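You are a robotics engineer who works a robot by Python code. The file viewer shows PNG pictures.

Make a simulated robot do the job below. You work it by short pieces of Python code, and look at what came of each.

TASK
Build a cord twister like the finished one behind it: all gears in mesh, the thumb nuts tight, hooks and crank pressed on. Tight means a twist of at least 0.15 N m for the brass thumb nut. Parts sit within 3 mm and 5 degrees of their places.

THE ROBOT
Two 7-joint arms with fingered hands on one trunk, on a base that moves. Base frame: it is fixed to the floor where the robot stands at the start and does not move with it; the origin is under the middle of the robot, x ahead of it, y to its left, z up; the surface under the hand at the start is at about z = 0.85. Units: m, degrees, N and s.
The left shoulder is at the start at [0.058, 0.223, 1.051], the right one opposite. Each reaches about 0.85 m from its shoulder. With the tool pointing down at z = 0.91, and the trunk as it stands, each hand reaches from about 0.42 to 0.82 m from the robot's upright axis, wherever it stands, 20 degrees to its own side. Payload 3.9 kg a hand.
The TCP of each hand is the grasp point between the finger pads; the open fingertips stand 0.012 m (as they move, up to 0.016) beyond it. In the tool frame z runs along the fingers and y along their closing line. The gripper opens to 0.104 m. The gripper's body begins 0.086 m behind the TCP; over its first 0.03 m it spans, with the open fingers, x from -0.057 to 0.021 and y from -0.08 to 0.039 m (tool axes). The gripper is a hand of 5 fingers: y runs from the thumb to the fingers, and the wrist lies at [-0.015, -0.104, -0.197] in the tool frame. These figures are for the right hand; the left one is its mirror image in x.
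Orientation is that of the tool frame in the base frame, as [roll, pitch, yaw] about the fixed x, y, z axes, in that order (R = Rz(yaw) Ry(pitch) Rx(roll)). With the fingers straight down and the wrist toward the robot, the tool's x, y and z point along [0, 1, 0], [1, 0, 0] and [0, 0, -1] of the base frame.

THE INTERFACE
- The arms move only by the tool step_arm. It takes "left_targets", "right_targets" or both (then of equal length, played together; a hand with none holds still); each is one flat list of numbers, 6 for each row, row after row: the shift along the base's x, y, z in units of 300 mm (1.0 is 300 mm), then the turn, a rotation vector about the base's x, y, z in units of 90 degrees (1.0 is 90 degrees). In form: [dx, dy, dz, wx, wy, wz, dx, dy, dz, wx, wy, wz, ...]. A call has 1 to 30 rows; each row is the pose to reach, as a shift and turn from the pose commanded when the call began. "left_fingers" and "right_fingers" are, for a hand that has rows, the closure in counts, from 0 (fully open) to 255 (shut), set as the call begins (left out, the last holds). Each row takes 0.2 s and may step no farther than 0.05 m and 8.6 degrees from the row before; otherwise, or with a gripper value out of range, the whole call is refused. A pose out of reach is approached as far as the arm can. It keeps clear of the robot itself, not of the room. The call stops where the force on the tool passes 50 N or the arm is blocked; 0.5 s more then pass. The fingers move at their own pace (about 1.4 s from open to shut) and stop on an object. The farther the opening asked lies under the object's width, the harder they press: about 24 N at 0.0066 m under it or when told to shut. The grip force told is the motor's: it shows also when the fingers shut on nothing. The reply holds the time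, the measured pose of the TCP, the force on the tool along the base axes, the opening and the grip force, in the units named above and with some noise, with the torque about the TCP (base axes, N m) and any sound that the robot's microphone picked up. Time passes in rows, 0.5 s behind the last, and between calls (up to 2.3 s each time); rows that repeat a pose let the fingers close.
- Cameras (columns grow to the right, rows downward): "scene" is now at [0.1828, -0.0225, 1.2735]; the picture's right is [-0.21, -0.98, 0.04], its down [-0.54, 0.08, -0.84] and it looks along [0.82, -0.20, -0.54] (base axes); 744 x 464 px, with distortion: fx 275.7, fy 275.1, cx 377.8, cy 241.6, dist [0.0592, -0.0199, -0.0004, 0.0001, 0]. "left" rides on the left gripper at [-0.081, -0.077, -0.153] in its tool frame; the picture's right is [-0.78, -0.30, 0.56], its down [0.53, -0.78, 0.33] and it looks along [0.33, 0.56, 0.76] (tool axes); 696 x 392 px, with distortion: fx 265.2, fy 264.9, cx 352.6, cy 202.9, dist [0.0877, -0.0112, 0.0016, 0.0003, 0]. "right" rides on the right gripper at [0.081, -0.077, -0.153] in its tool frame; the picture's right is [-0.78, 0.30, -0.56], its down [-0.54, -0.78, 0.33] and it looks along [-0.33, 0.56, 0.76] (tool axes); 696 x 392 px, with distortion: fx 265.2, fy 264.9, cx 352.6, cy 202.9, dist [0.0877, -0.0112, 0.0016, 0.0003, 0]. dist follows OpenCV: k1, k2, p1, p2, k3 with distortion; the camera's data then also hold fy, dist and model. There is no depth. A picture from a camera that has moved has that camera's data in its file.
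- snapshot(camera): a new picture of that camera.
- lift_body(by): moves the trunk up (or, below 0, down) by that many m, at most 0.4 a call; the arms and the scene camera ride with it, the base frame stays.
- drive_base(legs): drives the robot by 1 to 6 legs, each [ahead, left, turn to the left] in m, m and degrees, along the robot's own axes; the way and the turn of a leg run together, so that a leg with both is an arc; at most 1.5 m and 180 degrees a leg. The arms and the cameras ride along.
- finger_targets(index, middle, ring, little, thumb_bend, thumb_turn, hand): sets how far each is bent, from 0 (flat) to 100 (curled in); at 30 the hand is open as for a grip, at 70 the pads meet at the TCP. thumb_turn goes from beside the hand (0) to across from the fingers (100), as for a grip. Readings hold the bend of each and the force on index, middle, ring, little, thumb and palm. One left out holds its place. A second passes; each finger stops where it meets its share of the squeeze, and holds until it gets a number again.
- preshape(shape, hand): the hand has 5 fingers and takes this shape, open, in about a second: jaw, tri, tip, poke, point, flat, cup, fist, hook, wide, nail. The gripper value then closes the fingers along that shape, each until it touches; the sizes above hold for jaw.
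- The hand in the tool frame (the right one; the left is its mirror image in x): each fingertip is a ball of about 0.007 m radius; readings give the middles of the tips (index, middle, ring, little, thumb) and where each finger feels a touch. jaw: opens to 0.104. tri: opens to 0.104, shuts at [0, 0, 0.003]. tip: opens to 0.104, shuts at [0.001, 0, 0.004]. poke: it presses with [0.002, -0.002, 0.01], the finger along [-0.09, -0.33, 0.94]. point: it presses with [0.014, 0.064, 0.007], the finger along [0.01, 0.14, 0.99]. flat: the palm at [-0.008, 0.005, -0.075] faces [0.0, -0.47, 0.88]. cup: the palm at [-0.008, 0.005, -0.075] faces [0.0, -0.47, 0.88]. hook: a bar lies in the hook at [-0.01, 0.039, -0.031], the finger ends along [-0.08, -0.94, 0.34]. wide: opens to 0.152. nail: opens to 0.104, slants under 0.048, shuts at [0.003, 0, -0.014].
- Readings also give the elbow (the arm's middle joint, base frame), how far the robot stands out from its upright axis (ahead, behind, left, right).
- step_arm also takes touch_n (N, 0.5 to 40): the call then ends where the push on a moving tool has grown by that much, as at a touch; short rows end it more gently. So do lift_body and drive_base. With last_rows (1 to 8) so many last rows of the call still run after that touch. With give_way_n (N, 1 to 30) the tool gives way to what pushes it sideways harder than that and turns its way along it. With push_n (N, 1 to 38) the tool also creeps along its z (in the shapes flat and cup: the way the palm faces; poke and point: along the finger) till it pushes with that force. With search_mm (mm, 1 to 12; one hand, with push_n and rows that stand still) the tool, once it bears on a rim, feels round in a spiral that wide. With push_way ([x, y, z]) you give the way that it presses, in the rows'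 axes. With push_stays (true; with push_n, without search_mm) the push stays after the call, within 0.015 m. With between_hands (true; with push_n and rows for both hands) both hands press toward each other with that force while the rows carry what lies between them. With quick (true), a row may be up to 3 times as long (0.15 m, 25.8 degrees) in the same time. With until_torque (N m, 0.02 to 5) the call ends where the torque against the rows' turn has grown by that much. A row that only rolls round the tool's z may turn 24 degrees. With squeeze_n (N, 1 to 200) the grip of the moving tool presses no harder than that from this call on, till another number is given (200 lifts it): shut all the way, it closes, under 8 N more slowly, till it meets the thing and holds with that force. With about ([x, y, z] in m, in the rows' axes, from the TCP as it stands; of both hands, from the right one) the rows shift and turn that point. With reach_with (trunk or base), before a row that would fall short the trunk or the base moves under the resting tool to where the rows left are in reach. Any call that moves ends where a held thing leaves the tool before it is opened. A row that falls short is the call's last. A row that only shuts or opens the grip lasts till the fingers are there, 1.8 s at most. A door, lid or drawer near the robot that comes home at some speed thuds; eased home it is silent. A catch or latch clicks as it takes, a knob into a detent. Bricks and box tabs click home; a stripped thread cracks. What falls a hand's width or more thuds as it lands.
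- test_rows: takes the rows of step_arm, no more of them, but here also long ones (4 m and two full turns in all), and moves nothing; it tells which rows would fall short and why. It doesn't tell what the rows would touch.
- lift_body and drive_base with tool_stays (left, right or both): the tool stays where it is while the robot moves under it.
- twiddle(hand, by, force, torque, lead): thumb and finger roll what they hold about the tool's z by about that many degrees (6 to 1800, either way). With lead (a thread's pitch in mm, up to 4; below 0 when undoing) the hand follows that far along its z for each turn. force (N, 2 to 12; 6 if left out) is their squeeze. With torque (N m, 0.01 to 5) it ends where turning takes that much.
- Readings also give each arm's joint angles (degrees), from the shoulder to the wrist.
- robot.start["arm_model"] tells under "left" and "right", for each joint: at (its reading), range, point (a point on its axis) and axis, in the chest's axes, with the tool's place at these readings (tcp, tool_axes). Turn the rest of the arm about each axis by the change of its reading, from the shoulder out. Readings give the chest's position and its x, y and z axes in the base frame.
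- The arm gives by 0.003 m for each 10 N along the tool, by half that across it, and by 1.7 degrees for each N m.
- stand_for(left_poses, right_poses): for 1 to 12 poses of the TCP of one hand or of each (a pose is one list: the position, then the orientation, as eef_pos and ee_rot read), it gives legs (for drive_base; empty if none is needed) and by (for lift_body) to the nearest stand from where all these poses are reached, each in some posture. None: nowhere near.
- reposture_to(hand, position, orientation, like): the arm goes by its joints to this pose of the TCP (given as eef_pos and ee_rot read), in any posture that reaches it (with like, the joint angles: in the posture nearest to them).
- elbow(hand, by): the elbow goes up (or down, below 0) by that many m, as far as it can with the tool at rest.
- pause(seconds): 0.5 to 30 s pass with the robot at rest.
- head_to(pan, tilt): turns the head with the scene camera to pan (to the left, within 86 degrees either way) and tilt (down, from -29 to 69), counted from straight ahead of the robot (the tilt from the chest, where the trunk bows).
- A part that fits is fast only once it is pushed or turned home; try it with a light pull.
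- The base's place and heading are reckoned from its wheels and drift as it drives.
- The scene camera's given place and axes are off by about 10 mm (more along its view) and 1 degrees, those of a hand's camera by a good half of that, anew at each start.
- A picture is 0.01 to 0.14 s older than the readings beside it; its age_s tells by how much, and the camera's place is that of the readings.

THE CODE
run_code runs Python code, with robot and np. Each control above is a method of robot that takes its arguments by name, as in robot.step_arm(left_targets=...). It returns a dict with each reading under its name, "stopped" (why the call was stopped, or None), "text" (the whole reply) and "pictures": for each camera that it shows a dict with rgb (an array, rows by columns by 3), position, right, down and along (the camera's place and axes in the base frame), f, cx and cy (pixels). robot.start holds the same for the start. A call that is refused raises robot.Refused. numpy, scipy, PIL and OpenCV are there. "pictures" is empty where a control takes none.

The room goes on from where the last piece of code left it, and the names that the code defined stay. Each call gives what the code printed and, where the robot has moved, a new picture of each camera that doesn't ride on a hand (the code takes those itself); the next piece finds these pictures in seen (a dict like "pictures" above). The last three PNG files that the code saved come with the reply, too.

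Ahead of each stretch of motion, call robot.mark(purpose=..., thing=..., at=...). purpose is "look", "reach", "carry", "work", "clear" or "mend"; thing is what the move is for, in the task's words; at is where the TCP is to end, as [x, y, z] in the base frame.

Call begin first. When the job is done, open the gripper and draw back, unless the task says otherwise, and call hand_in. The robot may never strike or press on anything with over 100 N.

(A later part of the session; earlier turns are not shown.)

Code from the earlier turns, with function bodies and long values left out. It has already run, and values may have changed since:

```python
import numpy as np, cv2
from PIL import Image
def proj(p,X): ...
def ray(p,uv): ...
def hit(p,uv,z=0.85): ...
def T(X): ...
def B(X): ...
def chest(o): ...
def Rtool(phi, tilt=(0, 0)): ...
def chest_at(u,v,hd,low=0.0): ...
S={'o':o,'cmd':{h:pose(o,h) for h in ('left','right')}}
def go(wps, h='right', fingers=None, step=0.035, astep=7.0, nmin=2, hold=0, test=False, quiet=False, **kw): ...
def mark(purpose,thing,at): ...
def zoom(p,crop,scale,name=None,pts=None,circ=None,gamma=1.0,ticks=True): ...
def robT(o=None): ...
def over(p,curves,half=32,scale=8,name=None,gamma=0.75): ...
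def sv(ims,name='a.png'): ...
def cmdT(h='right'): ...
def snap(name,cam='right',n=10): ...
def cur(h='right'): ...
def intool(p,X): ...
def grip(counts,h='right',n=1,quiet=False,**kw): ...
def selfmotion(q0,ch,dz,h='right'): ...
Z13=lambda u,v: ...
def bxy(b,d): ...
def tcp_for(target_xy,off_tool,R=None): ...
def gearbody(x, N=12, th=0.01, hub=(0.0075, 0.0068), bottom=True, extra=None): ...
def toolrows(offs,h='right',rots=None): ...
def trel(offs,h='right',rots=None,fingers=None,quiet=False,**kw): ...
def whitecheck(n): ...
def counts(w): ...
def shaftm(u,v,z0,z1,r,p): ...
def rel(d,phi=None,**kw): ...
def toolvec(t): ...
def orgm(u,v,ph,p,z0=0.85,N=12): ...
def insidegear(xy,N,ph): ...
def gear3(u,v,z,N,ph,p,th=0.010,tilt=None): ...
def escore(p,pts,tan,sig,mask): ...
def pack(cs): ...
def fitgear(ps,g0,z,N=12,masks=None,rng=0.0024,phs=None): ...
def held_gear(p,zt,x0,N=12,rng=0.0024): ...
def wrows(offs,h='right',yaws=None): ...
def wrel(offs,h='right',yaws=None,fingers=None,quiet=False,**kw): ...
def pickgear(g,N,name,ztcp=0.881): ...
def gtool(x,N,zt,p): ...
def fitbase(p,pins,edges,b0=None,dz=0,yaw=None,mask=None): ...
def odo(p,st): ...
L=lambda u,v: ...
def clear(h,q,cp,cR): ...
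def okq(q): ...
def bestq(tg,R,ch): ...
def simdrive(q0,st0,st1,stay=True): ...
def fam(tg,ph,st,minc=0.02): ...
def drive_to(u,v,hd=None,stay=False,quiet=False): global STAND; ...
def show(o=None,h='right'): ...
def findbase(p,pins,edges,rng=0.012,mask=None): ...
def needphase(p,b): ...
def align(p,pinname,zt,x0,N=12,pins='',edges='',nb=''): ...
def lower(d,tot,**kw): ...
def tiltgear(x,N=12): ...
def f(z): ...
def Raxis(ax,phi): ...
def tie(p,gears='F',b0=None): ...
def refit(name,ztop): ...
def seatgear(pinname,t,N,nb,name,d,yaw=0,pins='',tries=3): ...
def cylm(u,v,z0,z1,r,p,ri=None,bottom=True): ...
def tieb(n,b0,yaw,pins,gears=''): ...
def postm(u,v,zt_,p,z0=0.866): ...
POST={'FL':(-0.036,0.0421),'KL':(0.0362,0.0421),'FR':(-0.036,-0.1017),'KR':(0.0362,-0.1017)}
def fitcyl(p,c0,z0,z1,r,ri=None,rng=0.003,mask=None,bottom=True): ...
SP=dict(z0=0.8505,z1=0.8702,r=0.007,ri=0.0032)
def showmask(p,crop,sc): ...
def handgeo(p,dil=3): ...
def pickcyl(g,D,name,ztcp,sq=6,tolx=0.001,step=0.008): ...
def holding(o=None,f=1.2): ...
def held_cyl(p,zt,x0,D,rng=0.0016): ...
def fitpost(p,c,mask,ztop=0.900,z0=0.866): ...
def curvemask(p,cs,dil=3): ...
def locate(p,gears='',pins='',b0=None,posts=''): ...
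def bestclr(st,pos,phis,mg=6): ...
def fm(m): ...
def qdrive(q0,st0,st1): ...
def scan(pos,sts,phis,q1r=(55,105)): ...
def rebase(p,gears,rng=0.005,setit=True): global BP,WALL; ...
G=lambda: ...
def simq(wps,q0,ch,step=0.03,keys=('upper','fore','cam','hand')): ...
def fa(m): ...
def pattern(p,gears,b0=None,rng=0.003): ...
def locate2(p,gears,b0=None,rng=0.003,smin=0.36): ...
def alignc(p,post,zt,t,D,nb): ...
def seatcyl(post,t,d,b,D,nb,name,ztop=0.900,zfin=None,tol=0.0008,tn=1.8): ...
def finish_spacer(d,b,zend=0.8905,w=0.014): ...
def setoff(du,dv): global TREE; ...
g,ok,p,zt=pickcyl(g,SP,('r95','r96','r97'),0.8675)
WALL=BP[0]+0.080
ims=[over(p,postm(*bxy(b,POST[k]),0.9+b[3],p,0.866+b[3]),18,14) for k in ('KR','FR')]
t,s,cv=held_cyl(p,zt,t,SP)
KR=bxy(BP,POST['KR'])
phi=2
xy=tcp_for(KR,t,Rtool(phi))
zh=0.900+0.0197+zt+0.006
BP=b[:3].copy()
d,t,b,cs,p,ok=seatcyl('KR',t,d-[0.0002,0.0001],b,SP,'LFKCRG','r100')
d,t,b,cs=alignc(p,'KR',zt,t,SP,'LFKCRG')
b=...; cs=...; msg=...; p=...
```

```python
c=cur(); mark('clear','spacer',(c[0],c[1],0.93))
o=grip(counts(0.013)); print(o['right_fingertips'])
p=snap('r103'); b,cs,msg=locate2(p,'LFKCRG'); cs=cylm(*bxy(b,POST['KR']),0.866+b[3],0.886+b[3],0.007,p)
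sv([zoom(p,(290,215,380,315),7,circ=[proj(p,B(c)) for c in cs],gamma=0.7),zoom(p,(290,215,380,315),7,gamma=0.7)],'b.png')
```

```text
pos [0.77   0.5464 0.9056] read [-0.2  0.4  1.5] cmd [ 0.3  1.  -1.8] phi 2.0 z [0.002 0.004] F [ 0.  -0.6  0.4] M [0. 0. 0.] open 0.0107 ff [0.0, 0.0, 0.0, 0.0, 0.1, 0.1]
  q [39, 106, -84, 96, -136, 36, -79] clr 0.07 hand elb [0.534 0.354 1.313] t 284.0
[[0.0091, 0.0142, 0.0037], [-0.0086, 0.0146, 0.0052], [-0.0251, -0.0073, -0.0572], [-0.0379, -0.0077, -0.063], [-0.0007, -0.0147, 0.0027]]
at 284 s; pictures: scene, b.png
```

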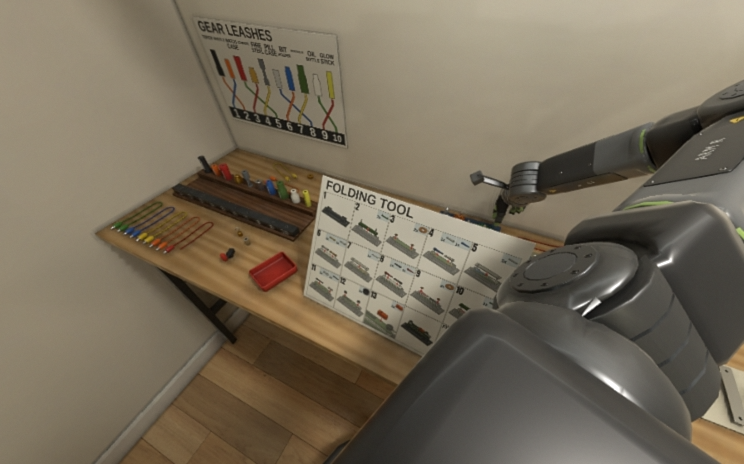

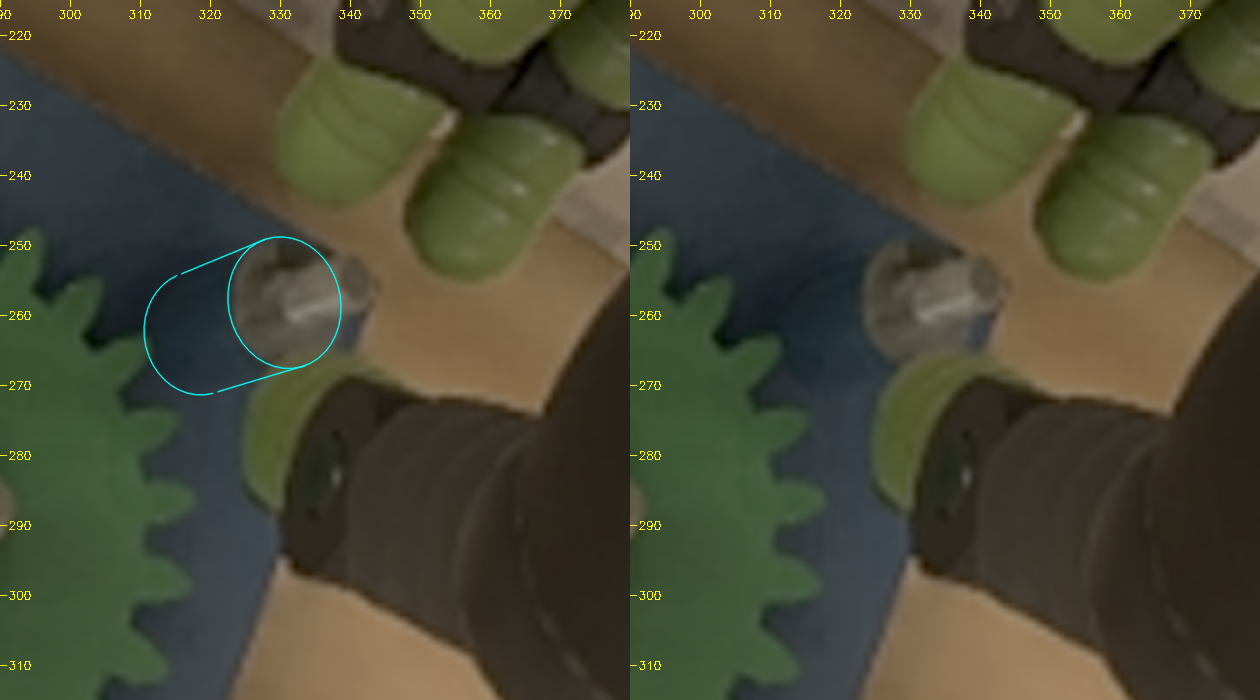

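```python
c=cmdT(); o=go([(c+[0,0,0.015],None),(c+[-0.012,0.004,0.035],None),((0.715,0.585,0.975),-5)],step=0.02)
p=snap('r101'); b,cs,msg=locate2(p,'LFKCRG'); print(b,msg); cs=sum([cylm(*bxy(b,POST[k]),0.866+b[3],0.886+b[3],0.007,p) for k in ('KR','KL','FL')],[])
zoom(p,(130,130,400,370),4,'a.png',circ=[proj(p,B(c)) for c in cs],gamma=0.7)
BP=b[:3].copy(); setoff(0,0.014); S3=np.array([0.425,1.179]); q0=np.array(S['o']['right_joint angles']); st0=tuple(robT())
for st in [(0.03,0.85,85),(0.03,0.92,85),(0.03,0.98,80),(0.03,1.0,70),(0.03,0.85,95)]:
    print(st); q=simdrive(q0,st0,st,False); ch=chest_at(*st)
    for phi in (-50,-25,0,25):
        g=S3; qa,m=simq([((0.56,1.12,0.99),phi*0.6),((g[0]+0.01,g[1],0.95),phi),((g[0],g[1],0.868),phi)],q,ch); print('  ',phi,qa.round(0),fa(m))
```

```text
pos [0.7149 0.5844 0.9766] read [0.6 0.1 0.7] cmd [ 0.1  0.6 -1.6] phi -4.8 z [ 0.003 -0.004] F [-1.  -0.5 -0.2] M [-0.01 -0.01  0.01] open 0.0105 ff [0.1, 0.0, 0.1, 0.0, 0.1, 0.0]
  q [40, 111, -72, 112, -130, 58, -76] clr 0.088 fore elb [0.521 0.341 1.339] t 285.8
[ 0.73326274  0.64783281  1.44938968 -0.00177195]  L0.69 F0.70 K0.69 C0.78 R0.70 G0.64 res 0.16
(0.03, 0.85, 85)
  drive end [  40.  111.  -72.  112. -130.   58.  -76.] tcp [0.69  1.039 0.977] phi 9 elbow [0.56  0.755 1.339] worst (0.061, 'fore') err 0.000 margin j4 32 min|q6| 58
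   -50 [  74.   51. -103.   93. -102.  103.    1.] 0.053u e0.000 j6:1 q6:61 dq30 up53 fo58 ha63 ca127 fi31 wa174
   -25 [  69.   54.  -99.  103. -119.  104.  -15.] 0.042u e0.000 j6:1 q6:63 dq19 up42 fo55 ha62 ca128 fi24 wa174
   0 [  54.   59.  -83.  113. -140.  105.  -39.] -0.004u e0.000 j6:2 q6:61 dq10 up-4 fo16 ha58 ca127 fi21 wa174
   25 [  36.   64.  -66.  120. -155.   95.  -64.] -0.023u e0.000 j5:8 q6:60 dq6 up-23 fo-20 ha53 ca124 fi24 wa174
(0.03, 0.92, 85)
  drive end [  40.  111.  -72.  112. -130.   58.  -76.] tcp [0.69  1.109 0.977] phi 9 elbow [0.56  0.825 1.339] worst (0.049, 'fing') err 0.000 margin j4 32 min|q6| 58
   -50 [  78.   59. -112.  109. -101.   99.    9.] 0.063h e0.000 j6:1 q6:60 dq39 up76 fo87 ha63 ca127 fi31 wa174
   -25 [  69.   62. -104.  117. -120.  103.   -7.] 0.062h e0.000 j6:1 q6:62 dq29 up66 fo76 ha62 ca150 fi24 wa174
   0 [  43.   66.  -78.  125. -144.  107.  -34.] 0.016u e0.000 j6:1 q6:60 dq10 up16 fo41 ha58 ca162 fi21 wa174
   25 [  31.   73.  -71.  131. -159.   94.  -55.] 0.008u e0.000 j4:3 q6:59 dq7 up8 fo18 ha53 ca150 fi24 wa174
(0.03, 0.98, 80)
  drive end [  40.  111.  -72.  112. -130.   58.  -76.] tcp [0.704 1.111 0.977] phi 4 elbow [0.549 0.839 1.339] worst (0.061, 'fing') err 0.000 margin j4 32 min|q6| 58
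   -50 [  75.   60. -111.  116. -105.  100.   12.] 0.063h e0.017 j6:2 q6:61 dq26 up69 fo87 ha63 ca127 fi31 wa176
   -25 [  67.   62. -106.  124. -124.  105.   -5.] 0.050u e0.022 j6:2 q6:61 dq20 up50 fo66 ha62 ca150 fi24 wa177
   0 [  47.   67.  -88.  132. -147.  106.  -31.] 0.035u e0.000 j4:1 q6:60 dq17 up35 fo58 ha58 ca166 fi21 wa177
   25 [  88.   68. -140.  137. -158.   87.  -35.] 0.053h e0.017 j4:1 q6:58 dq19 up76 fo71 ha53 ca152 fi24 wa176
(0.03, 1.0, 70)
  drive end [  40.  111.  -72.  112. -130.   58.  -76.] tcp [0.716 1.012 0.977] phi -6 elbow [0.517 0.771 1.339] worst (0.074, 'fore') err 0.000 margin j4 32 min|q6| 58
   -50 [  76.   49. -110.  112. -106.  102.    9.] 0.053u e0.000 j6:1 q6:62 dq37 up53 fo57 ha63 ca127 fi31 wa158
   -25 [  71.   52. -109.  121. -124.  105.   -9.] 0.048u e0.000 j6:1 q6:61 dq29 up48 fo50 ha62 ca141 fi24 wa160
   0 [  55.   59.  -94.  128. -147.  106.  -36.] 0.013u e0.000 j6:1 q6:60 dq20 up13 fo24 ha58 ca137 fi21 wa162
   25 [  48.   67.  -91.  134. -163.   93.  -59.] -0.013f e0.000 j4:1 q6:59 dq11 up-11 fo-13 ha53 ca130 fi24 wa164
(0.03, 0.85, 95)
  drive end [  40.  111.  -72.  112. -130.   58.  -76.] tcp [0.647 1.151 0.977] phi 19 elbow [0.568 0.848 1.339] worst (0.021, 'fing') err 0.000 margin j4 32 min|q6| 58
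   -50 [  72.   65. -103.  102. -101.  100.    6.] 0.063h e0.000 j6:1 q6:60 dq29 up72 fo93 ha63 ca127 fi23 wa177
   -25 [  63.   68.  -95.  111. -119.  103.  -11.] 0.060u e0.000 j6:2 q6:60 dq30 up60 fo80 ha62 ca150 fi23 wa177
   0 [  36.   71.  -67.  120. -140.  104.  -34.] 0.015u e0.000 j6:3 q6:61 dq8 up15 fo38 ha58 ca170 fi21 wa177
   25 [  32.   78.  -70.  126. -153.   90.  -51.] 0.027u e0.000 j4:8 q6:59 dq7 up27 fo35 ha53 ca155 fi24 wa177
at 286 s; pictures: scene, a.png
```

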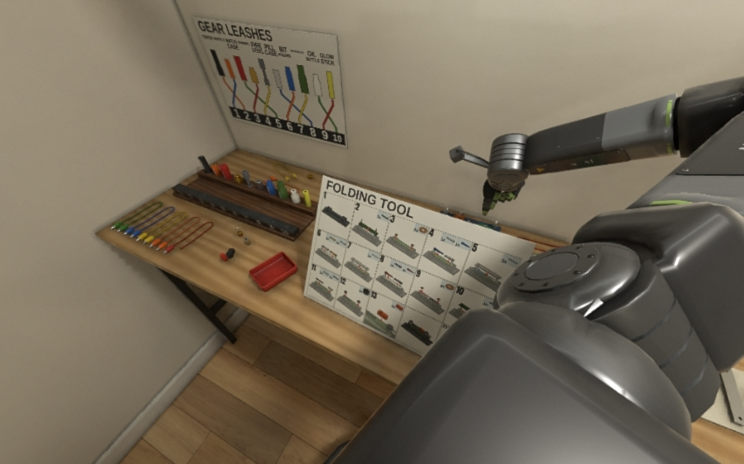

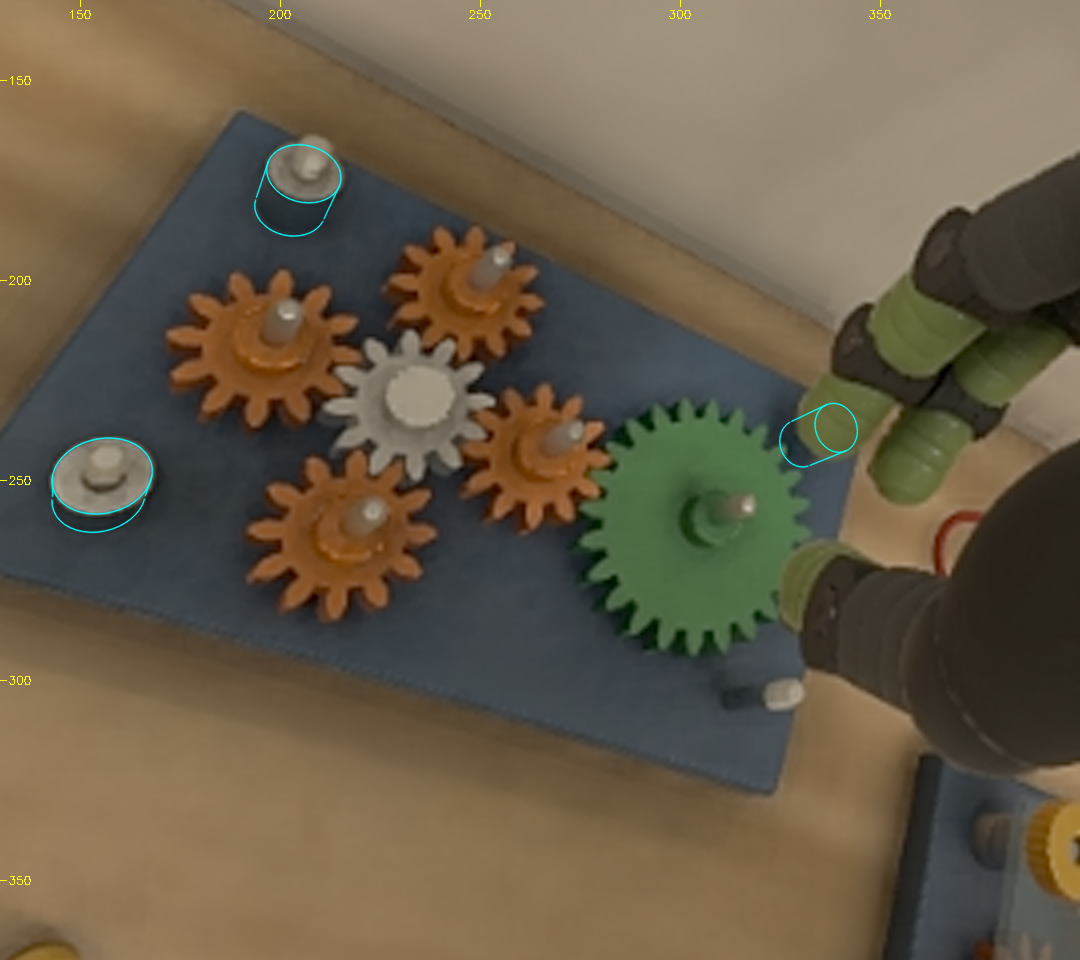

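```python
ch0=chest(S['o'])
print('A: elbow first')
for dz in (-0.05,-0.09):
  qe=selfmotion(q0,ch0,dz); print(dz,qe.round(0))
  for st in [(0.03,0.75,75),(0.03,0.85,75),(0.03,0.80,85),(-0.03,0.9,75)]:
    ch=chest_at(*st)
    for phi in (25,45):
        g=S3; qa,m=simq([((0.66,1.05,0.985),phi*0.7),((0.56,1.14,0.98),phi),((g[0]+0.01,g[1],0.93),phi),((g[0],g[1],0.868),phi)],qe,ch); print('  ',st,phi,qa.round(0),fa(m))
print('B: retreat')
qh,m=simq([((0.715,0.72,0.99),15)],q0,ch0); print(qh.round(0),fa(m))
for st1,st2 in [((0.03,0.95,72),(-0.2,0.98,72)),((0.03,0.92,75),(-0.15,0.97,75)),((0.03,0.92,75),(-0.1,0.95,80))]:
    q=simdrive(qh,st0,st1,False); q=simdrive(qh,st1,st2,False)
    for phi in (0,20,40):
        g=S3; qa,m=simq([((g[0]+0.01,g[1],0.93),phi),((g[0],g[1],0.868),phi)],q,chest_at(*st2)); print('  ',phi,qa.round(0),fa(m))
l=snap('l101','left',3); Image.fromarray(l['rgb']).save('a.png')
```

```text
A: elbow first
-0.05 [  69.  109.  -92.  112. -133.   66.  -84.]
   (0.03, 0.75, 75) 25 [  66.   41.  -90.   91. -145.   85.  -70.] -0.024u e0.000 j5:18 q6:66 dq4 up-24 fo-19 ha53 ca106 fi24 wa154
   (0.03, 0.75, 75) 45 [  65.   47.  -90.   96. -148.   72.  -86.] -0.025f e0.000 j5:15 q6:64 dq4 up-12 fo-25 ha48 ca104 fi25 wa153
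   (0.03, 0.85, 75) 25 [  62.   54.  -93.  113. -149.   90.  -62.] -0.011f e0.000 j5:14 q6:66 dq4 up-7 fo-11 ha53 ca105 fi24 wa160
   (0.03, 0.85, 75) 45 [  60.   60.  -93.  116. -155.   76.  -78.] -0.020f e0.000 j5:8 q6:58 dq4 up6 fo-20 ha48 ca104 fi25 wa157
   (0.03, 0.8, 85) 25 [  62.   60.  -92.  111. -147.   88.  -59.] 0.002f e0.000 j5:17 q6:66 dq4 up7 fo2 ha53 ca102 fi24 wa174
   (0.03, 0.8, 85) 45 [  60.   66.  -93.  114. -153.   75.  -74.] -0.006f e0.000 j5:11 q6:56 dq4 up20 fo-6 ha48 ca101 fi25 wa174
   (-0.03, 0.9, 75) 25 [  60.   67.  -94.  117. -152.   82.  -65.] 0.005f e0.000 j5:12 q6:59 dq5 up9 fo5 ha47 ca75 fi24 wa196
   (-0.03, 0.9, 75) 45 [  59.   73.  -94.  119. -157.   66.  -81.] 0.005f e0.000 j5:7 q6:47 dq6 up23 fo5 ha44 ca72 fi25 wa184
-0.09 [  92.  111. -107.  112. -135.   72.  -91.]
   (0.03, 0.75, 75) 25 [  79.   39. -109.   91. -136.   79.  -62.] 0.020f e0.000 j5:27 q6:71 dq5 up25 fo20 ha53 ca106 fi24 wa154
   (0.03, 0.75, 75) 45 [  79.   45. -110.   96. -143.   66.  -77.] 0.006f e0.000 j5:21 q6:61 dq4 up31 fo6 ha48 ca104 fi25 wa153
   (0.03, 0.85, 75) 25 [  77.   51. -112.  113. -144.   84.  -53.] 0.031f e0.000 j5:20 q6:71 dq5 up34 fo31 ha53 ca105 fi24 wa160
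   (0.03, 0.85, 75) 45 [  77.   58. -113.  116. -152.   72.  -70.] 0.013f e0.000 j5:11 q6:60 dq6 up40 fo13 ha48 ca104 fi25 wa157
   (0.03, 0.8, 85) 25 [  78.   58. -113.  111. -141.   83.  -51.] 0.040f e0.000 j5:22 q6:72 dq5 up43 fo40 ha53 ca102 fi24 wa174
   (0.03, 0.8, 85) 45 [  78.   65. -114.  114. -150.   71.  -67.] 0.023f e0.000 j5:13 q6:61 dq6 up48 fo23 ha48 ca101 fi25 wa174
   (-0.03, 0.9, 75) 25 [  78.   65. -115.  117. -149.   78.  -58.] 0.032f e0.000 j5:15 q6:63 dq6 up42 fo32 ha47 ca75 fi24 wa196
   (-0.03, 0.9, 75) 45 [  77.   72. -116.  119. -156.   63.  -75.] 0.022f e0.000 j5:7 q6:52 dq7 up49 fo22 ha44 ca72 fi25 wa184
B: retreat
[  42.   94.  -58.  104. -129.   63.  -99.] 0.089f e0.000 j4:31 q6:58 dq4 up110 fo89 ha96 ca102 fi127 wa147
  drive end [  42.   94.  -58.  104. -129.   63.  -99.] tcp [0.713 1.121 0.991] phi 16 elbow [0.558 0.792 1.271] worst (0.076, 'fing') err 0.000 margin j5 35 min|q6| 63
  drive end [  42.   94.  -58.  104. -129.   63.  -99.] tcp [0.483 1.151 0.991] phi 16 elbow [0.328 0.822 1.271] worst (0.034, 'fing') err 0.000 margin j5 35 min|q6| 63
   0 [  36.   76.  -63.  100. -145.   76.  -71.] 0.058h e0.000 j5:19 q6:66 dq7 up117 fo120 ha58 ca176 fi21 wa391
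   20 [  34.   82.  -65.  103. -147.   59.  -84.] 0.054h e0.000 j5:16 q6:59 dq3 up127 fo118 ha54 ca173 fi23 wa389
   40 [  33.   86.  -67.  102. -146.   41. -100.] 0.049h e0.000 j5:18 q6:40 dq4 up138 fo108 ha49 ca164 fi25 wa383
  drive end [  42.   94.  -58.  104. -129.   63.  -99.] tcp [0.703 1.127 0.991] phi 19 elbow [0.566 0.79  1.271] worst (0.068, 'fing') err 0.000 margin j5 35 min|q6| 63
  drive end [  42.   94.  -58.  104. -129.   63.  -99.] tcp [0.523 1.177 0.991] phi 19 elbow [0.386 0.84  1.271] worst (0.034, 'fing') err 0.000 margin j5 35 min|q6| 63
   0 [  35.   77.  -65.  109. -146.   82.  -62.] 0.058h e0.000 j5:18 q6:66 dq8 up73 fo83 ha58 ca176 fi21 wa354
   20 [  33.   84.  -67.  112. -151.   66.  -74.] 0.054h e0.000 j5:13 q6:64 dq5 up87 fo90 ha54 ca173 fi23 wa353
   40 [  33.   89.  -71.  111. -154.   47.  -87.] 0.049h e0.000 j5:10 q6:47 dq5 up105 fo89 ha49 ca164 fi25 wa349
  drive end [  42.   94.  -58.  104. -129.   63.  -99.] tcp [0.703 1.127 0.991] phi 19 elbow [0.566 0.79  1.271] worst (0.068, 'fing') err 0.000 margin j5 35 min|q6| 63
  drive end [  42.   94.  -58.  104. -129.   63.  -99.] tcp [0.553 1.215 0.991] phi 24 elbow [0.445 0.867 1.271] worst (0.034, 'fing') err 0.000 margin j5 35 min|q6| 63
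   0 [  34.   78.  -66.  116. -146.   88.  -52.] 0.036u e0.000 j5:18 q6:66 dq9 up36 fo45 ha58 ca176 fi21 wa307
   20 [  32.   85.  -70.  119. -153.   73.  -64.] 0.054h e0.000 j5:10 q6:64 dq6 up57 fo58 ha54 ca173 fi23 wa308
   40 [  32.   91.  -74.  120. -159.   55.  -76.] 0.049h e0.000 j5:4 q6:54 dq6 up82 fo64 ha49 ca164 fi25 wa308
at 286 s; pictures: a.png
```

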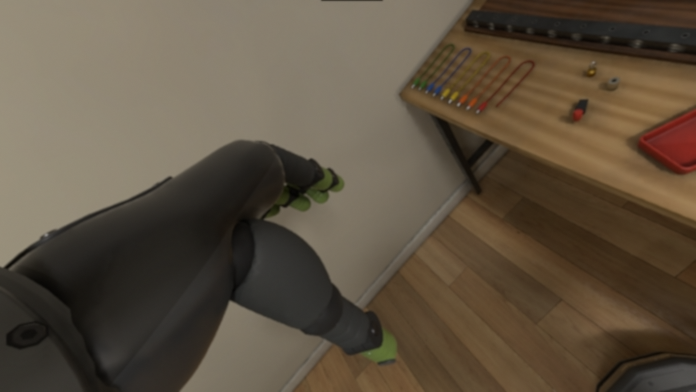

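```python
print([T(hit(l,[uv],0.0)[0]).round(2) for uv in [(290,390),(400,270),(470,195),(500,390),(690,330)]])
print([T(hit(l,[uv],0.85)[0]).round(2) for uv in [(402,95),(470,10)]])
def hitv(p,uv,v):
    d=T(ray(p,[uv])[0]); P=T(p['position']); return (P+d*(v-P[1])/d[1]).round(2)
print([hitv(l,uv,1.62) for uv in [(2,2),(2,200),(200,390),(350,2)]])
for z in (1.0,1.02):
  qh,m=simq([((0.725,0.72,z),15)],q0,ch0)
  for st in [(-0.12,0.92,76),(-0.10,0.90,80),(-0.14,0.93,75)]:
    q=simdrive(qh,st0,st,False)
    for phi in (15,):
        g=S3; qa,m=simq([((g[0]+0.02,g[1],0.96),phi),((g[0],g[1],0.91),phi),((g[0],g[1],0.868),phi)],q,chest_at(*st)); print('  ',phi,qa.round(0),fa(m))
```

```text
[array([-1.3 ,  1.61,  0.  ]), array([-0.3 ,  1.59,  0.  ]), array([0.27, 1.59, 0.  ]), array([-0.32,  0.96,  0.  ]), array([0.28, 0.78, 0.  ])]
[array([0.26, 1.6 , 0.85]), array([0.54, 1.6 , 0.85])]
[array([-0.12,  1.62,  1.49]), array([-0.42,  1.62,  1.4 ]), array([-1.12,  1.62,  0.65]), array([0.28, 1.62, 1.13])]
  drive end [  43.   94.  -57.  102. -127.   63. -102.] tcp [0.56  1.139 1.001] phi 20 elbow [0.418 0.799 1.271] worst (0.032, 'hand') err 0.000 margin j5 37 min|q6| 63
   15 [  35.   74.  -63.  109. -150.   78.  -73.] 0.040u e0.000 j5:13 q6:67 dq6 up40 fo50 ha55 ca174 fi22 wa319
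  drive end [  43.   94.  -57.  102. -127.   63. -102.] tcp [0.563 1.166 1.001] phi 24 elbow [0.445 0.817 1.271] worst (0.039, 'hand') err 0.000 margin j5 37 min|q6| 63
   15 [  34.   75.  -64.  111. -150.   81.  -68.] 0.026u e0.000 j5:14 q6:67 dq6 up26 fo36 ha55 ca174 fi22 wa307
  drive end [  43.   94.  -57.  102. -127.   63. -102.] tcp [0.543 1.137 1.001] phi 19 elbow [0.396 0.8   1.271] worst (0.024, 'hand') err 0.000 margin j5 37 min|q6| 63
   15 [  35.   75.  -63.  107. -149.   75.  -75.] 0.055h e0.000 j5:14 q6:66 dq5 up59 fo69 ha55 ca174 fi22 wa334
  drive end [  43.   95.  -54.  102. -125.   66. -104.] tcp [0.56  1.139 1.021] phi 20 elbow [0.417 0.796 1.276] worst (0.044, 'hand') err 0.000 margin j5 39 min|q6| 66
   15 [  34.   74.  -62.  109. -150.   79.  -73.] 0.039u e0.000 j5:13 q6:68 dq5 up39 fo49 ha55 ca174 fi22 wa316
  drive end [  43.   95.  -54.  102. -125.   66. -104.] tcp [0.563 1.166 1.021] phi 24 elbow [0.444 0.814 1.276] worst (0.052, 'hand') err 0.000 margin j5 39 min|q6| 66
   15 [  33.   75.  -63.  111. -150.   81.  -68.] 0.026u e0.000 j5:14 q6:68 dq6 up26 fo36 ha55 ca174 fi22 wa307
  drive end [  43.   95.  -54.  102. -125.   66. -104.] tcp [0.543 1.137 1.021] phi 19 elbow [0.395 0.797 1.276] worst (0.036, 'hand') err 0.000 margin j5 39 min|q6| 66
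   15 [  34.   75.  -62.  107. -150.   75.  -75.] 0.055h e0.000 j5:14 q6:68 dq5 up59 fo69 ha55 ca174 fi22 wa333
at 286 s; pictures: none, as the robot has not moved
```

```python
mark('reach','spacer',(S3[0],S3[1],0.868))
o=go([((0.725,0.72,1.025),15)],fingers=counts(0.025),step=0.035,astep=8)
st=(-0.135,0.93,75.5); q=simdrive(o['right_joint angles'],robT(),st,False)
o=drive_to(*st)
p=snap('r104'); Image.fromarray(cv2.resize(p['rgb'],None,fx=2,fy=2,interpolation=cv2.INTER_CUBIC)).save('b.png')
s1=snap('s104','scene')
```

```text
pos [0.7258 0.7195 1.0265] read [1.4 0.8 0. ] cmd [-0.8  0.5 -1.5] phi 15.0 z [ 0.002 -0.007] F [-0.   0.5  0.1] M [0.01 0.02 0.01] open 0.0213 ff [0.0, 0.0, 0.0, 0.1, 0.0, 0.1]
  q [42, 96, -52, 102, -125, 67, -105] clr 0.116 upper elb [0.553 0.39  1.278] t 288.2
  drive end [  42.   96.  -52.  102. -125.   67. -105.] tcp [0.547 1.142 1.027] phi 20 elbow [0.4   0.801 1.278] worst (0.043, 'hand') err 0.000 margin j5 39 min|q6| 67
robot [-0.13   0.926 76.3  ] took 3.1
pos [0.5464 1.1448 1.0278] read [ 0.5  1.7 -0.3] cmd [ 0.2  0.6 -0.1] phi 20.3 z [ 0.003 -0.007] F [-0.7 -0.7  0.8] M [-0.01  0.   -0.04] open 0.0213 ff [0.1, 0.1, 0.1, 0.0, 0.1, 0.0]
  q [42, 96, -52, 102, -125, 67, -105] clr 0.088 fing elb [0.405 0.801 1.279] t 291.3
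at 291 s; pictures: scene, b.png
```

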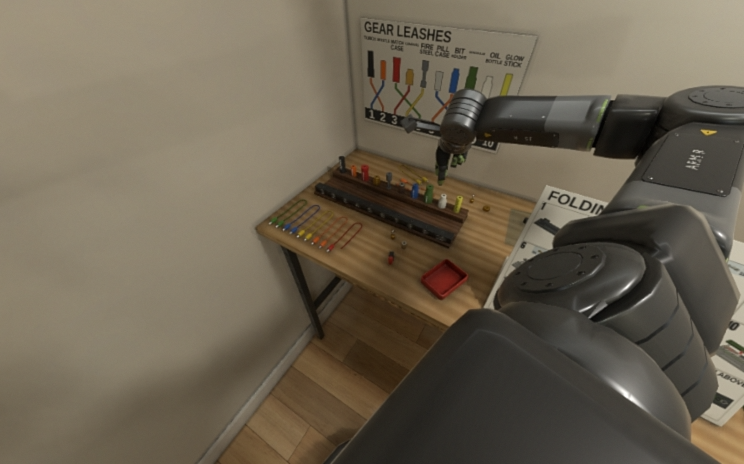

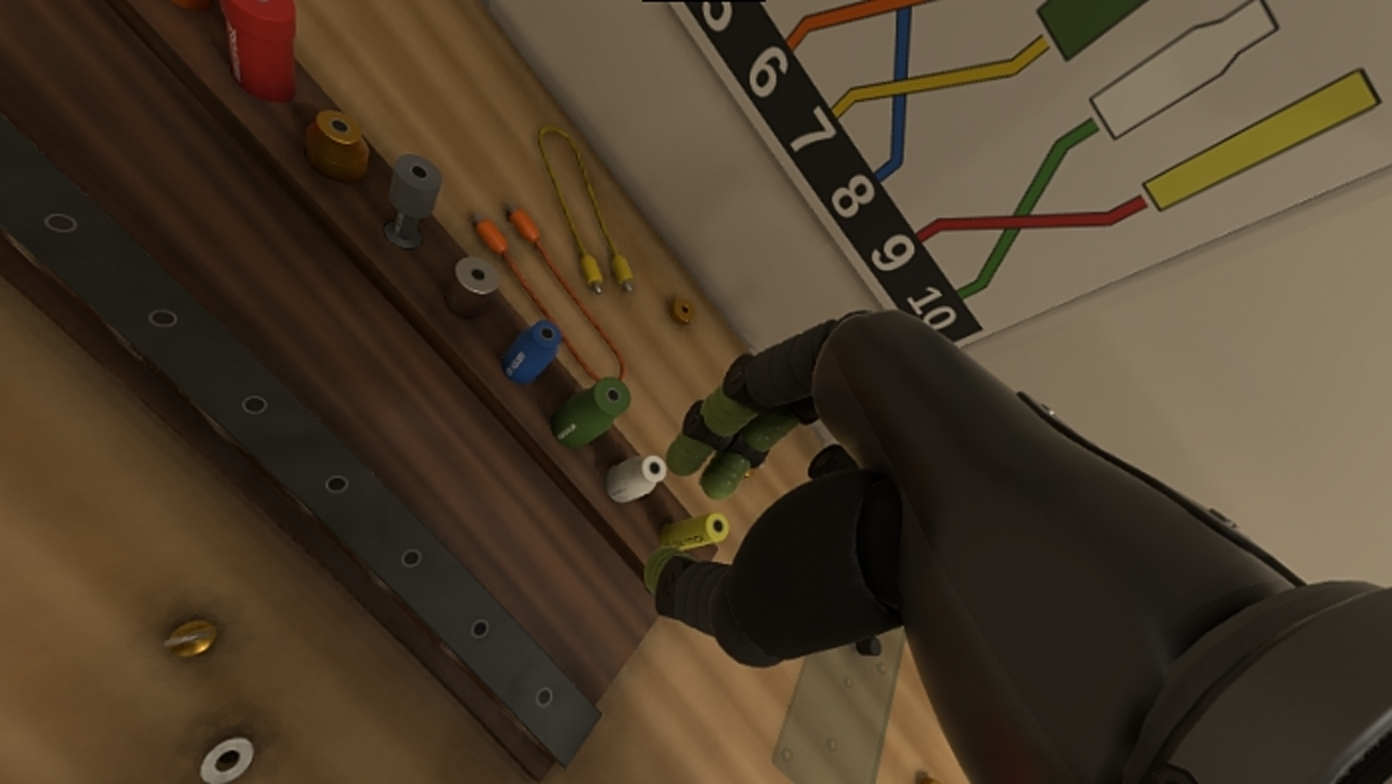

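```python
g=T(hit(p,[(113.5,380)],0.8702)[0])[:2]; h4=T(hit(p,[(96,319)],0.862)[0])[:2]; print(g,h4); phi=8
wps=[((0.47,1.165,0.975),14),((g[0]+0.006,g[1],0.925),phi),((g[0],g[1]+0.001,0.9),phi),((g[0],g[1]+0.001,0.893),phi)]
qa,m=simq(wps+[((g[0],g[1],0.868),phi)],S['o']['right_joint angles'],chest(S['o'])); print(qa.round(0),fa(m))
if m['c']>0.02 and np.linalg.norm(g-S3)<0.015:
    o=go(wps,step=0.022,astep=6)
    p=snap('r105'); g,s=fitcyl(p,g,**SP,rng=0.008); print(g,s,intool(p,(*g,0.864)))
    sv([over(p,cylm(*g,SP['z0'],SP['z1'],SP['r'],p,SP['ri']),60,6)]); Image.fromarray(cv2.resize(p['rgb'],None,fx=2,fy=2,interpolation=cv2.INTER_CUBIC)).save('b.png')
```

```text
[0.41942974 1.17392783] [0.43572678 1.21961102]
[  33.   73.  -60.  108. -149.   83.  -68.] 0.049u e0.000 j5:15 q6:68 dq6 up49 fo59 ha61 ca180 fi27 wa327
pos [0.4189 1.1746 0.8936] read [0.8 1.5 0. ] cmd [ 0.5  0.4 -0.6] phi 8.3 z [-0.004  0.   ] F [-0.5  0.8  1.2] M [-0.01 -0.01 -0.01] open 0.0216 ff [0.0, 0.1, 0.0, 0.1, 0.0, 0.0]
  q [34, 75, -58, 111, -146, 85, -70] clr 0.038 fing elb [0.406 0.868 1.182] t 293.9
[0.41782287 1.17518573] 0.5368486226957615 [ 0.00075277 -0.00083789  0.02955936]
at 294 s; pictures: scene, a.png, b.png
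```

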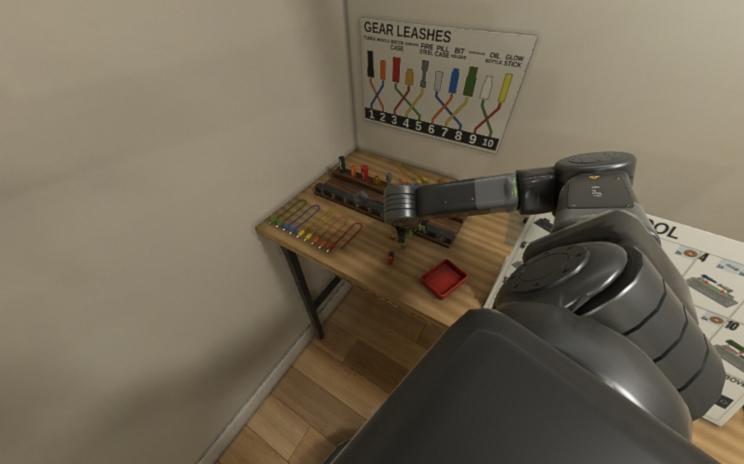

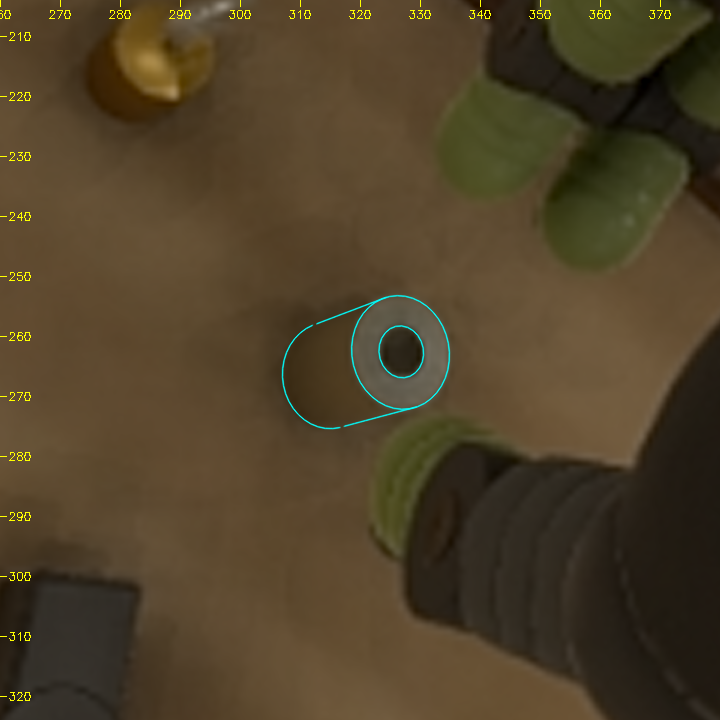

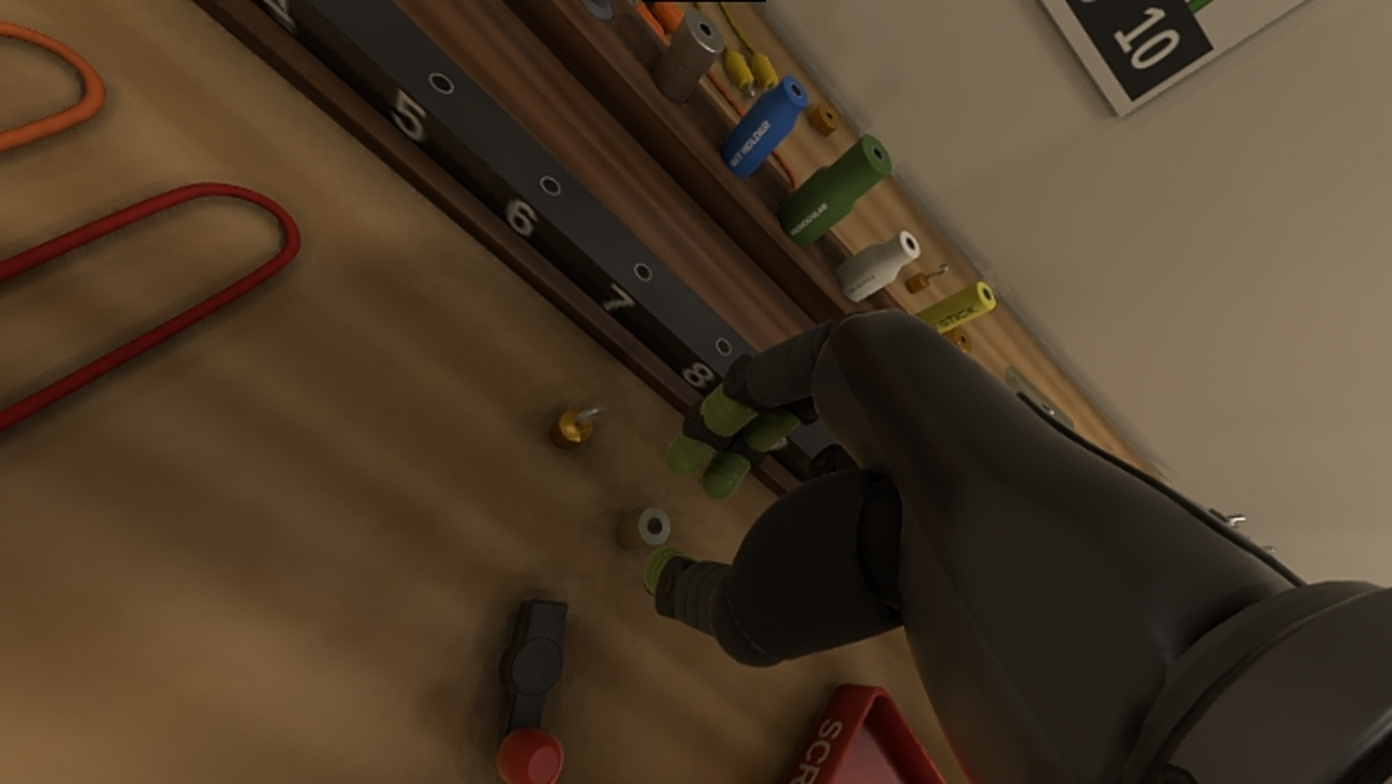

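```python
g,ok,p,zt=pickcyl(g,SP,('r105','r106','r107'),0.869); print(ok,zt)
```

```text
pos [0.4175 1.1767 0.8692] read [ 1.1  1.5 -0.3] cmd [-0.1 -0.4 -0.8] phi 7.8 z [0.004 0.004] F [0.1 0.8 0.2] M [0.02 0.02 0.02] open 0.0216 ff [0.0, 0.0, 0.1, 0.0, 0.0, 0.0]
  q [32, 73, -59, 109, -150, 83, -68] clr 0.029 fing elb [0.402 0.875 1.168] t 295.3
[0.41907822 1.1750849 ] 0.54 [-0.00185286  0.00133506  0.00420315]
pos [0.4174 1.1772 0.8686] read [ 0.5  0.6 -0.1] cmd [-0.  -0.9 -0.2] phi 7.8 z [0.003 0.004] F [-0.8  0.3 -0.4] M [-0.03  0.02  0.  ] open 0.0069 ff [1.6, 2.3, 0.1, 0.0, 3.8, 0.1]
  q [32, 72, -59, 108, -150, 83, -68] clr 0.029 fing elb [0.402 0.875 1.168] t 296.4
[0.0093, 0.0107, 0.0035] [0.001, -0.0102, 0.0031] [[0.005, 0.0065, 0.0037], [-0.0051, 0.0047, 0.0035], None, None, [-0.0002, -0.0039, 0.0028]]
top below tcp -0.0011 [-0.000606    0.00231575 -0.00157585] 0.31
True -0.001094413244668857
at 296 s; pictures: scene, a.png
```

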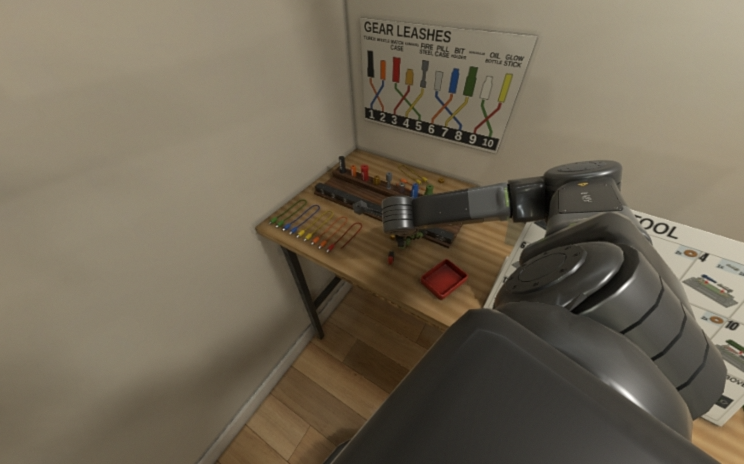

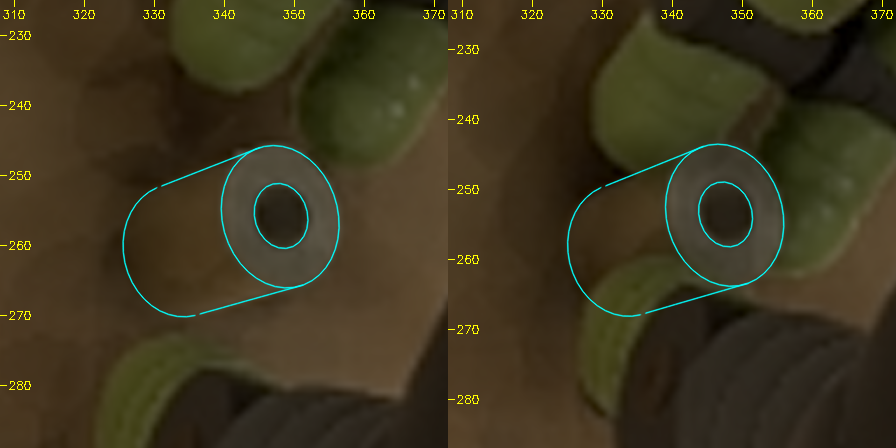

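```python
t=np.array([-0.0008,0.0025,zt]); FR=bxy(BP,POST['FR']); c=cmdT()
wps=[(c+[0,0,0.04],9),((0.465,1.16,0.975),13),((0.555,1.13,1.025),18)]
q,m=simq(wps,S['o']['right_joint angles'],chest(S['o'])); print(fa(m)); st=(0.025,0.50,70)
q=simdrive(q,robT(),st,False); qa,m2=simq([((FR[0],FR[1],0.94),5),((FR[0],FR[1],0.891),5)],q,chest_at(*st)); print(qa.round(0),fa(m2))
mark('carry','spacer',(FR[0],FR[1],0.8905))
if m['c']>0.02:
  o=go(wps,step=0.028,astep=8); print(holding())
  if holding():
    o=drive_to(*st); print(holding())
    p=snap('r108'); Image.fromarray(cv2.resize(p['rgb'],None,fx=2,fy=2,interpolation=cv2.INTER_CUBIC)).save('b.png')
    b,cs=rebase(p,'LFKCRG',0.008,False)
```

```text
0.050u e0.000 j5:16 q6:64 dq5 up50 fo60 ha73 ca171 fi36 wa305
  drive end [  39.   98.  -52.  102. -124.   64. -103.] tcp [0.731 0.631 1.025] phi 12 elbow [0.542 0.313 1.289] worst (0.038, 'hand') err 0.000 margin j5 40 min|q6| 64
[  33.  100.  -75.  107. -144.   49.  -70.] 0.040h e0.000 j5:19 q6:49 dq5 up166 fo60 ha40 ca102 fi38 wa140
pos [0.554  1.1315 1.0244] read [ 1.1  1.2 -1.3] cmd [ 1.  -1.5  0.6] phi 17.9 z [-0.003  0.006] F [-0.9 -0.1 -0.2] M [0.02 0.02 0.01] open 0.0066 ff [2.1, 2.8, 0.1, 0.1, 4.1, 0.0]
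  q [38, 98, -51, 102, -124, 64, -102] clr 0.081 fing elb [0.402 0.794 1.291] t 298.9
True
robot [ 0.024  0.503 70.6  ] took 3.2
pos [0.729  0.6392 1.0226] read [ 0.6  0.5 -0.3] cmd [ 0.2  0.2 -0.1] phi 12.1 z [0.002 0.002] F [-0.6  0.9 -0.7] M [ 0.01 -0.02  0.01] open 0.0041 ff [2.1, 2.7, 0.0, 0.1, 4.3, 0.1]
  q [38, 98, -51, 102, -124, 64, -102] clr 0.126 fore elb [0.545 0.32  1.289] t 302.1
True
L [-2.1 -0. ] ph 18.9 s 0.70
F [-1.9 -0.1] ph 19.8 s 0.70
K [-2.3  0.2] ph 19.0 s 0.68
C [-2.3 -0.1] ph 27.8 s 0.78
R [-2.2  0.2] ph 19.1 s 0.71
G [-2.   0.4] ph 1.0 s 0.64
BP [0.73326274 0.64783281 1.44938968] -> [0.7311 0.6479 1.5493]
at 302 s; pictures: scene, b.png
```

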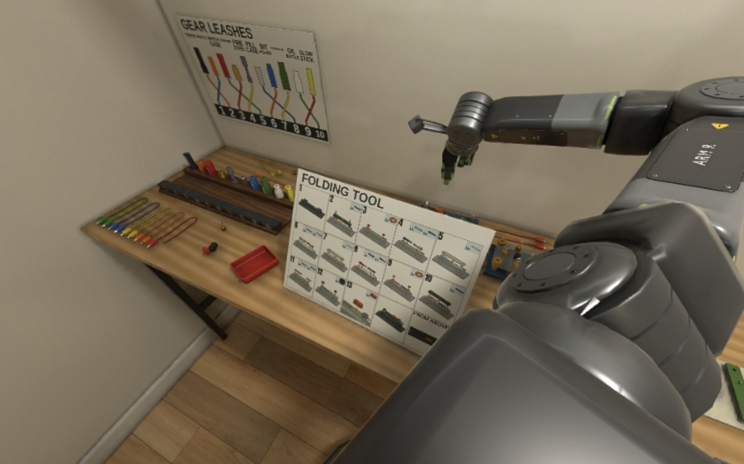

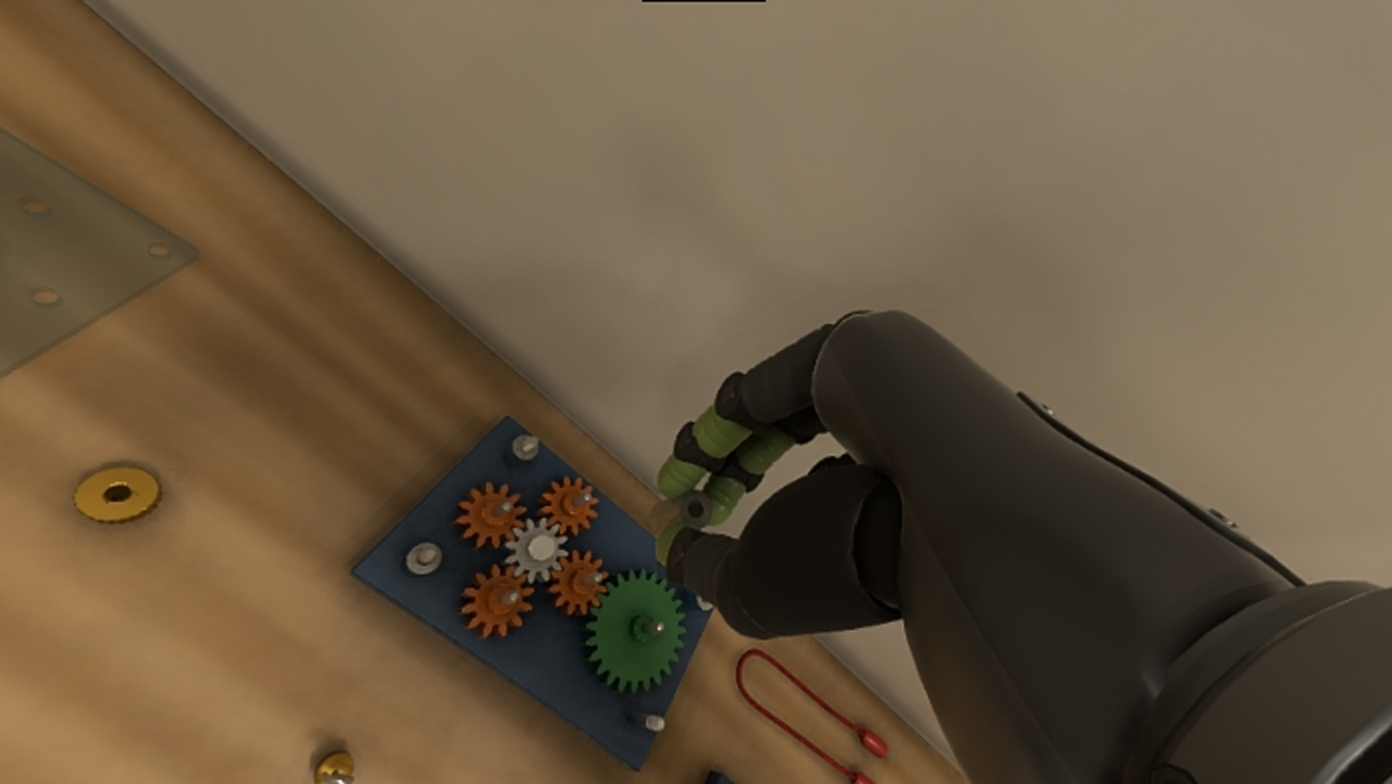

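```python
b,cs,msg=locate2(p,'LFKCRG',b); print(b,msg); BP=b[:3].copy(); WALL=BP[0]+0.080
t,s,cv=held_cyl(p,zt,t,SP); print(t,s)
FR=bxy(BP,POST['FR']); phi=3; xy=tcp_for(FR,t,Rtool(phi)); print(xy); zh=0.900+0.0197+zt+0.006
o=go([((xy[0]+0.006,xy[1]+0.02,0.962),phi+2),((xy[0],xy[1],0.937),phi),((xy[0],xy[1],zh),phi)],step=0.024,astep=4)
p=snap('r109'); d,t,b,cs=alignc(p,'FR',zt,t,SP,'LFKCRG')
zoom(p,(250,170,400,320),6,'a.png',circ=[proj(p,B(c)) for c in cs],gamma=0.7)
```

```text
[ 0.731486    0.64763461  1.56201434 -0.0013461 ]  L0.70 F0.70 K0.68 C0.78 R0.71 G0.64 res 0.16
[-0.00065898  0.00211729 -0.00109508] 0.30188539757907557
[0.69612274 0.54553834]
pos [0.6966 0.5467 0.9262] read [ 0.7 -0.4 -1. ] cmd [-0.5 -1.1 -1.6] phi 3.2 z [-0.005  0.004] F [-0.1  0.8  0.2] M [ 0.04  0.02 -0.04] open 0.0041 ff [2.2, 2.8, 0.0, 0.1, 4.1, 0.1]
  q [31, 105, -71, 111, -139, 51, -72] clr 0.055 fing elb [0.532 0.303 1.32 ] t 304.8
base [ 0.7314  0.6489  1.4491 -0.0003]  L0.70 F0.71 K0.66 C0.84 R0.69 G0.60 res 0.11 | held [-0.0009  0.0022 -0.0011] 0.28 bottom z (base frame) 0.9079 MOVE [-0.89  0.45]
at 305 s; pictures: scene, a.png
```

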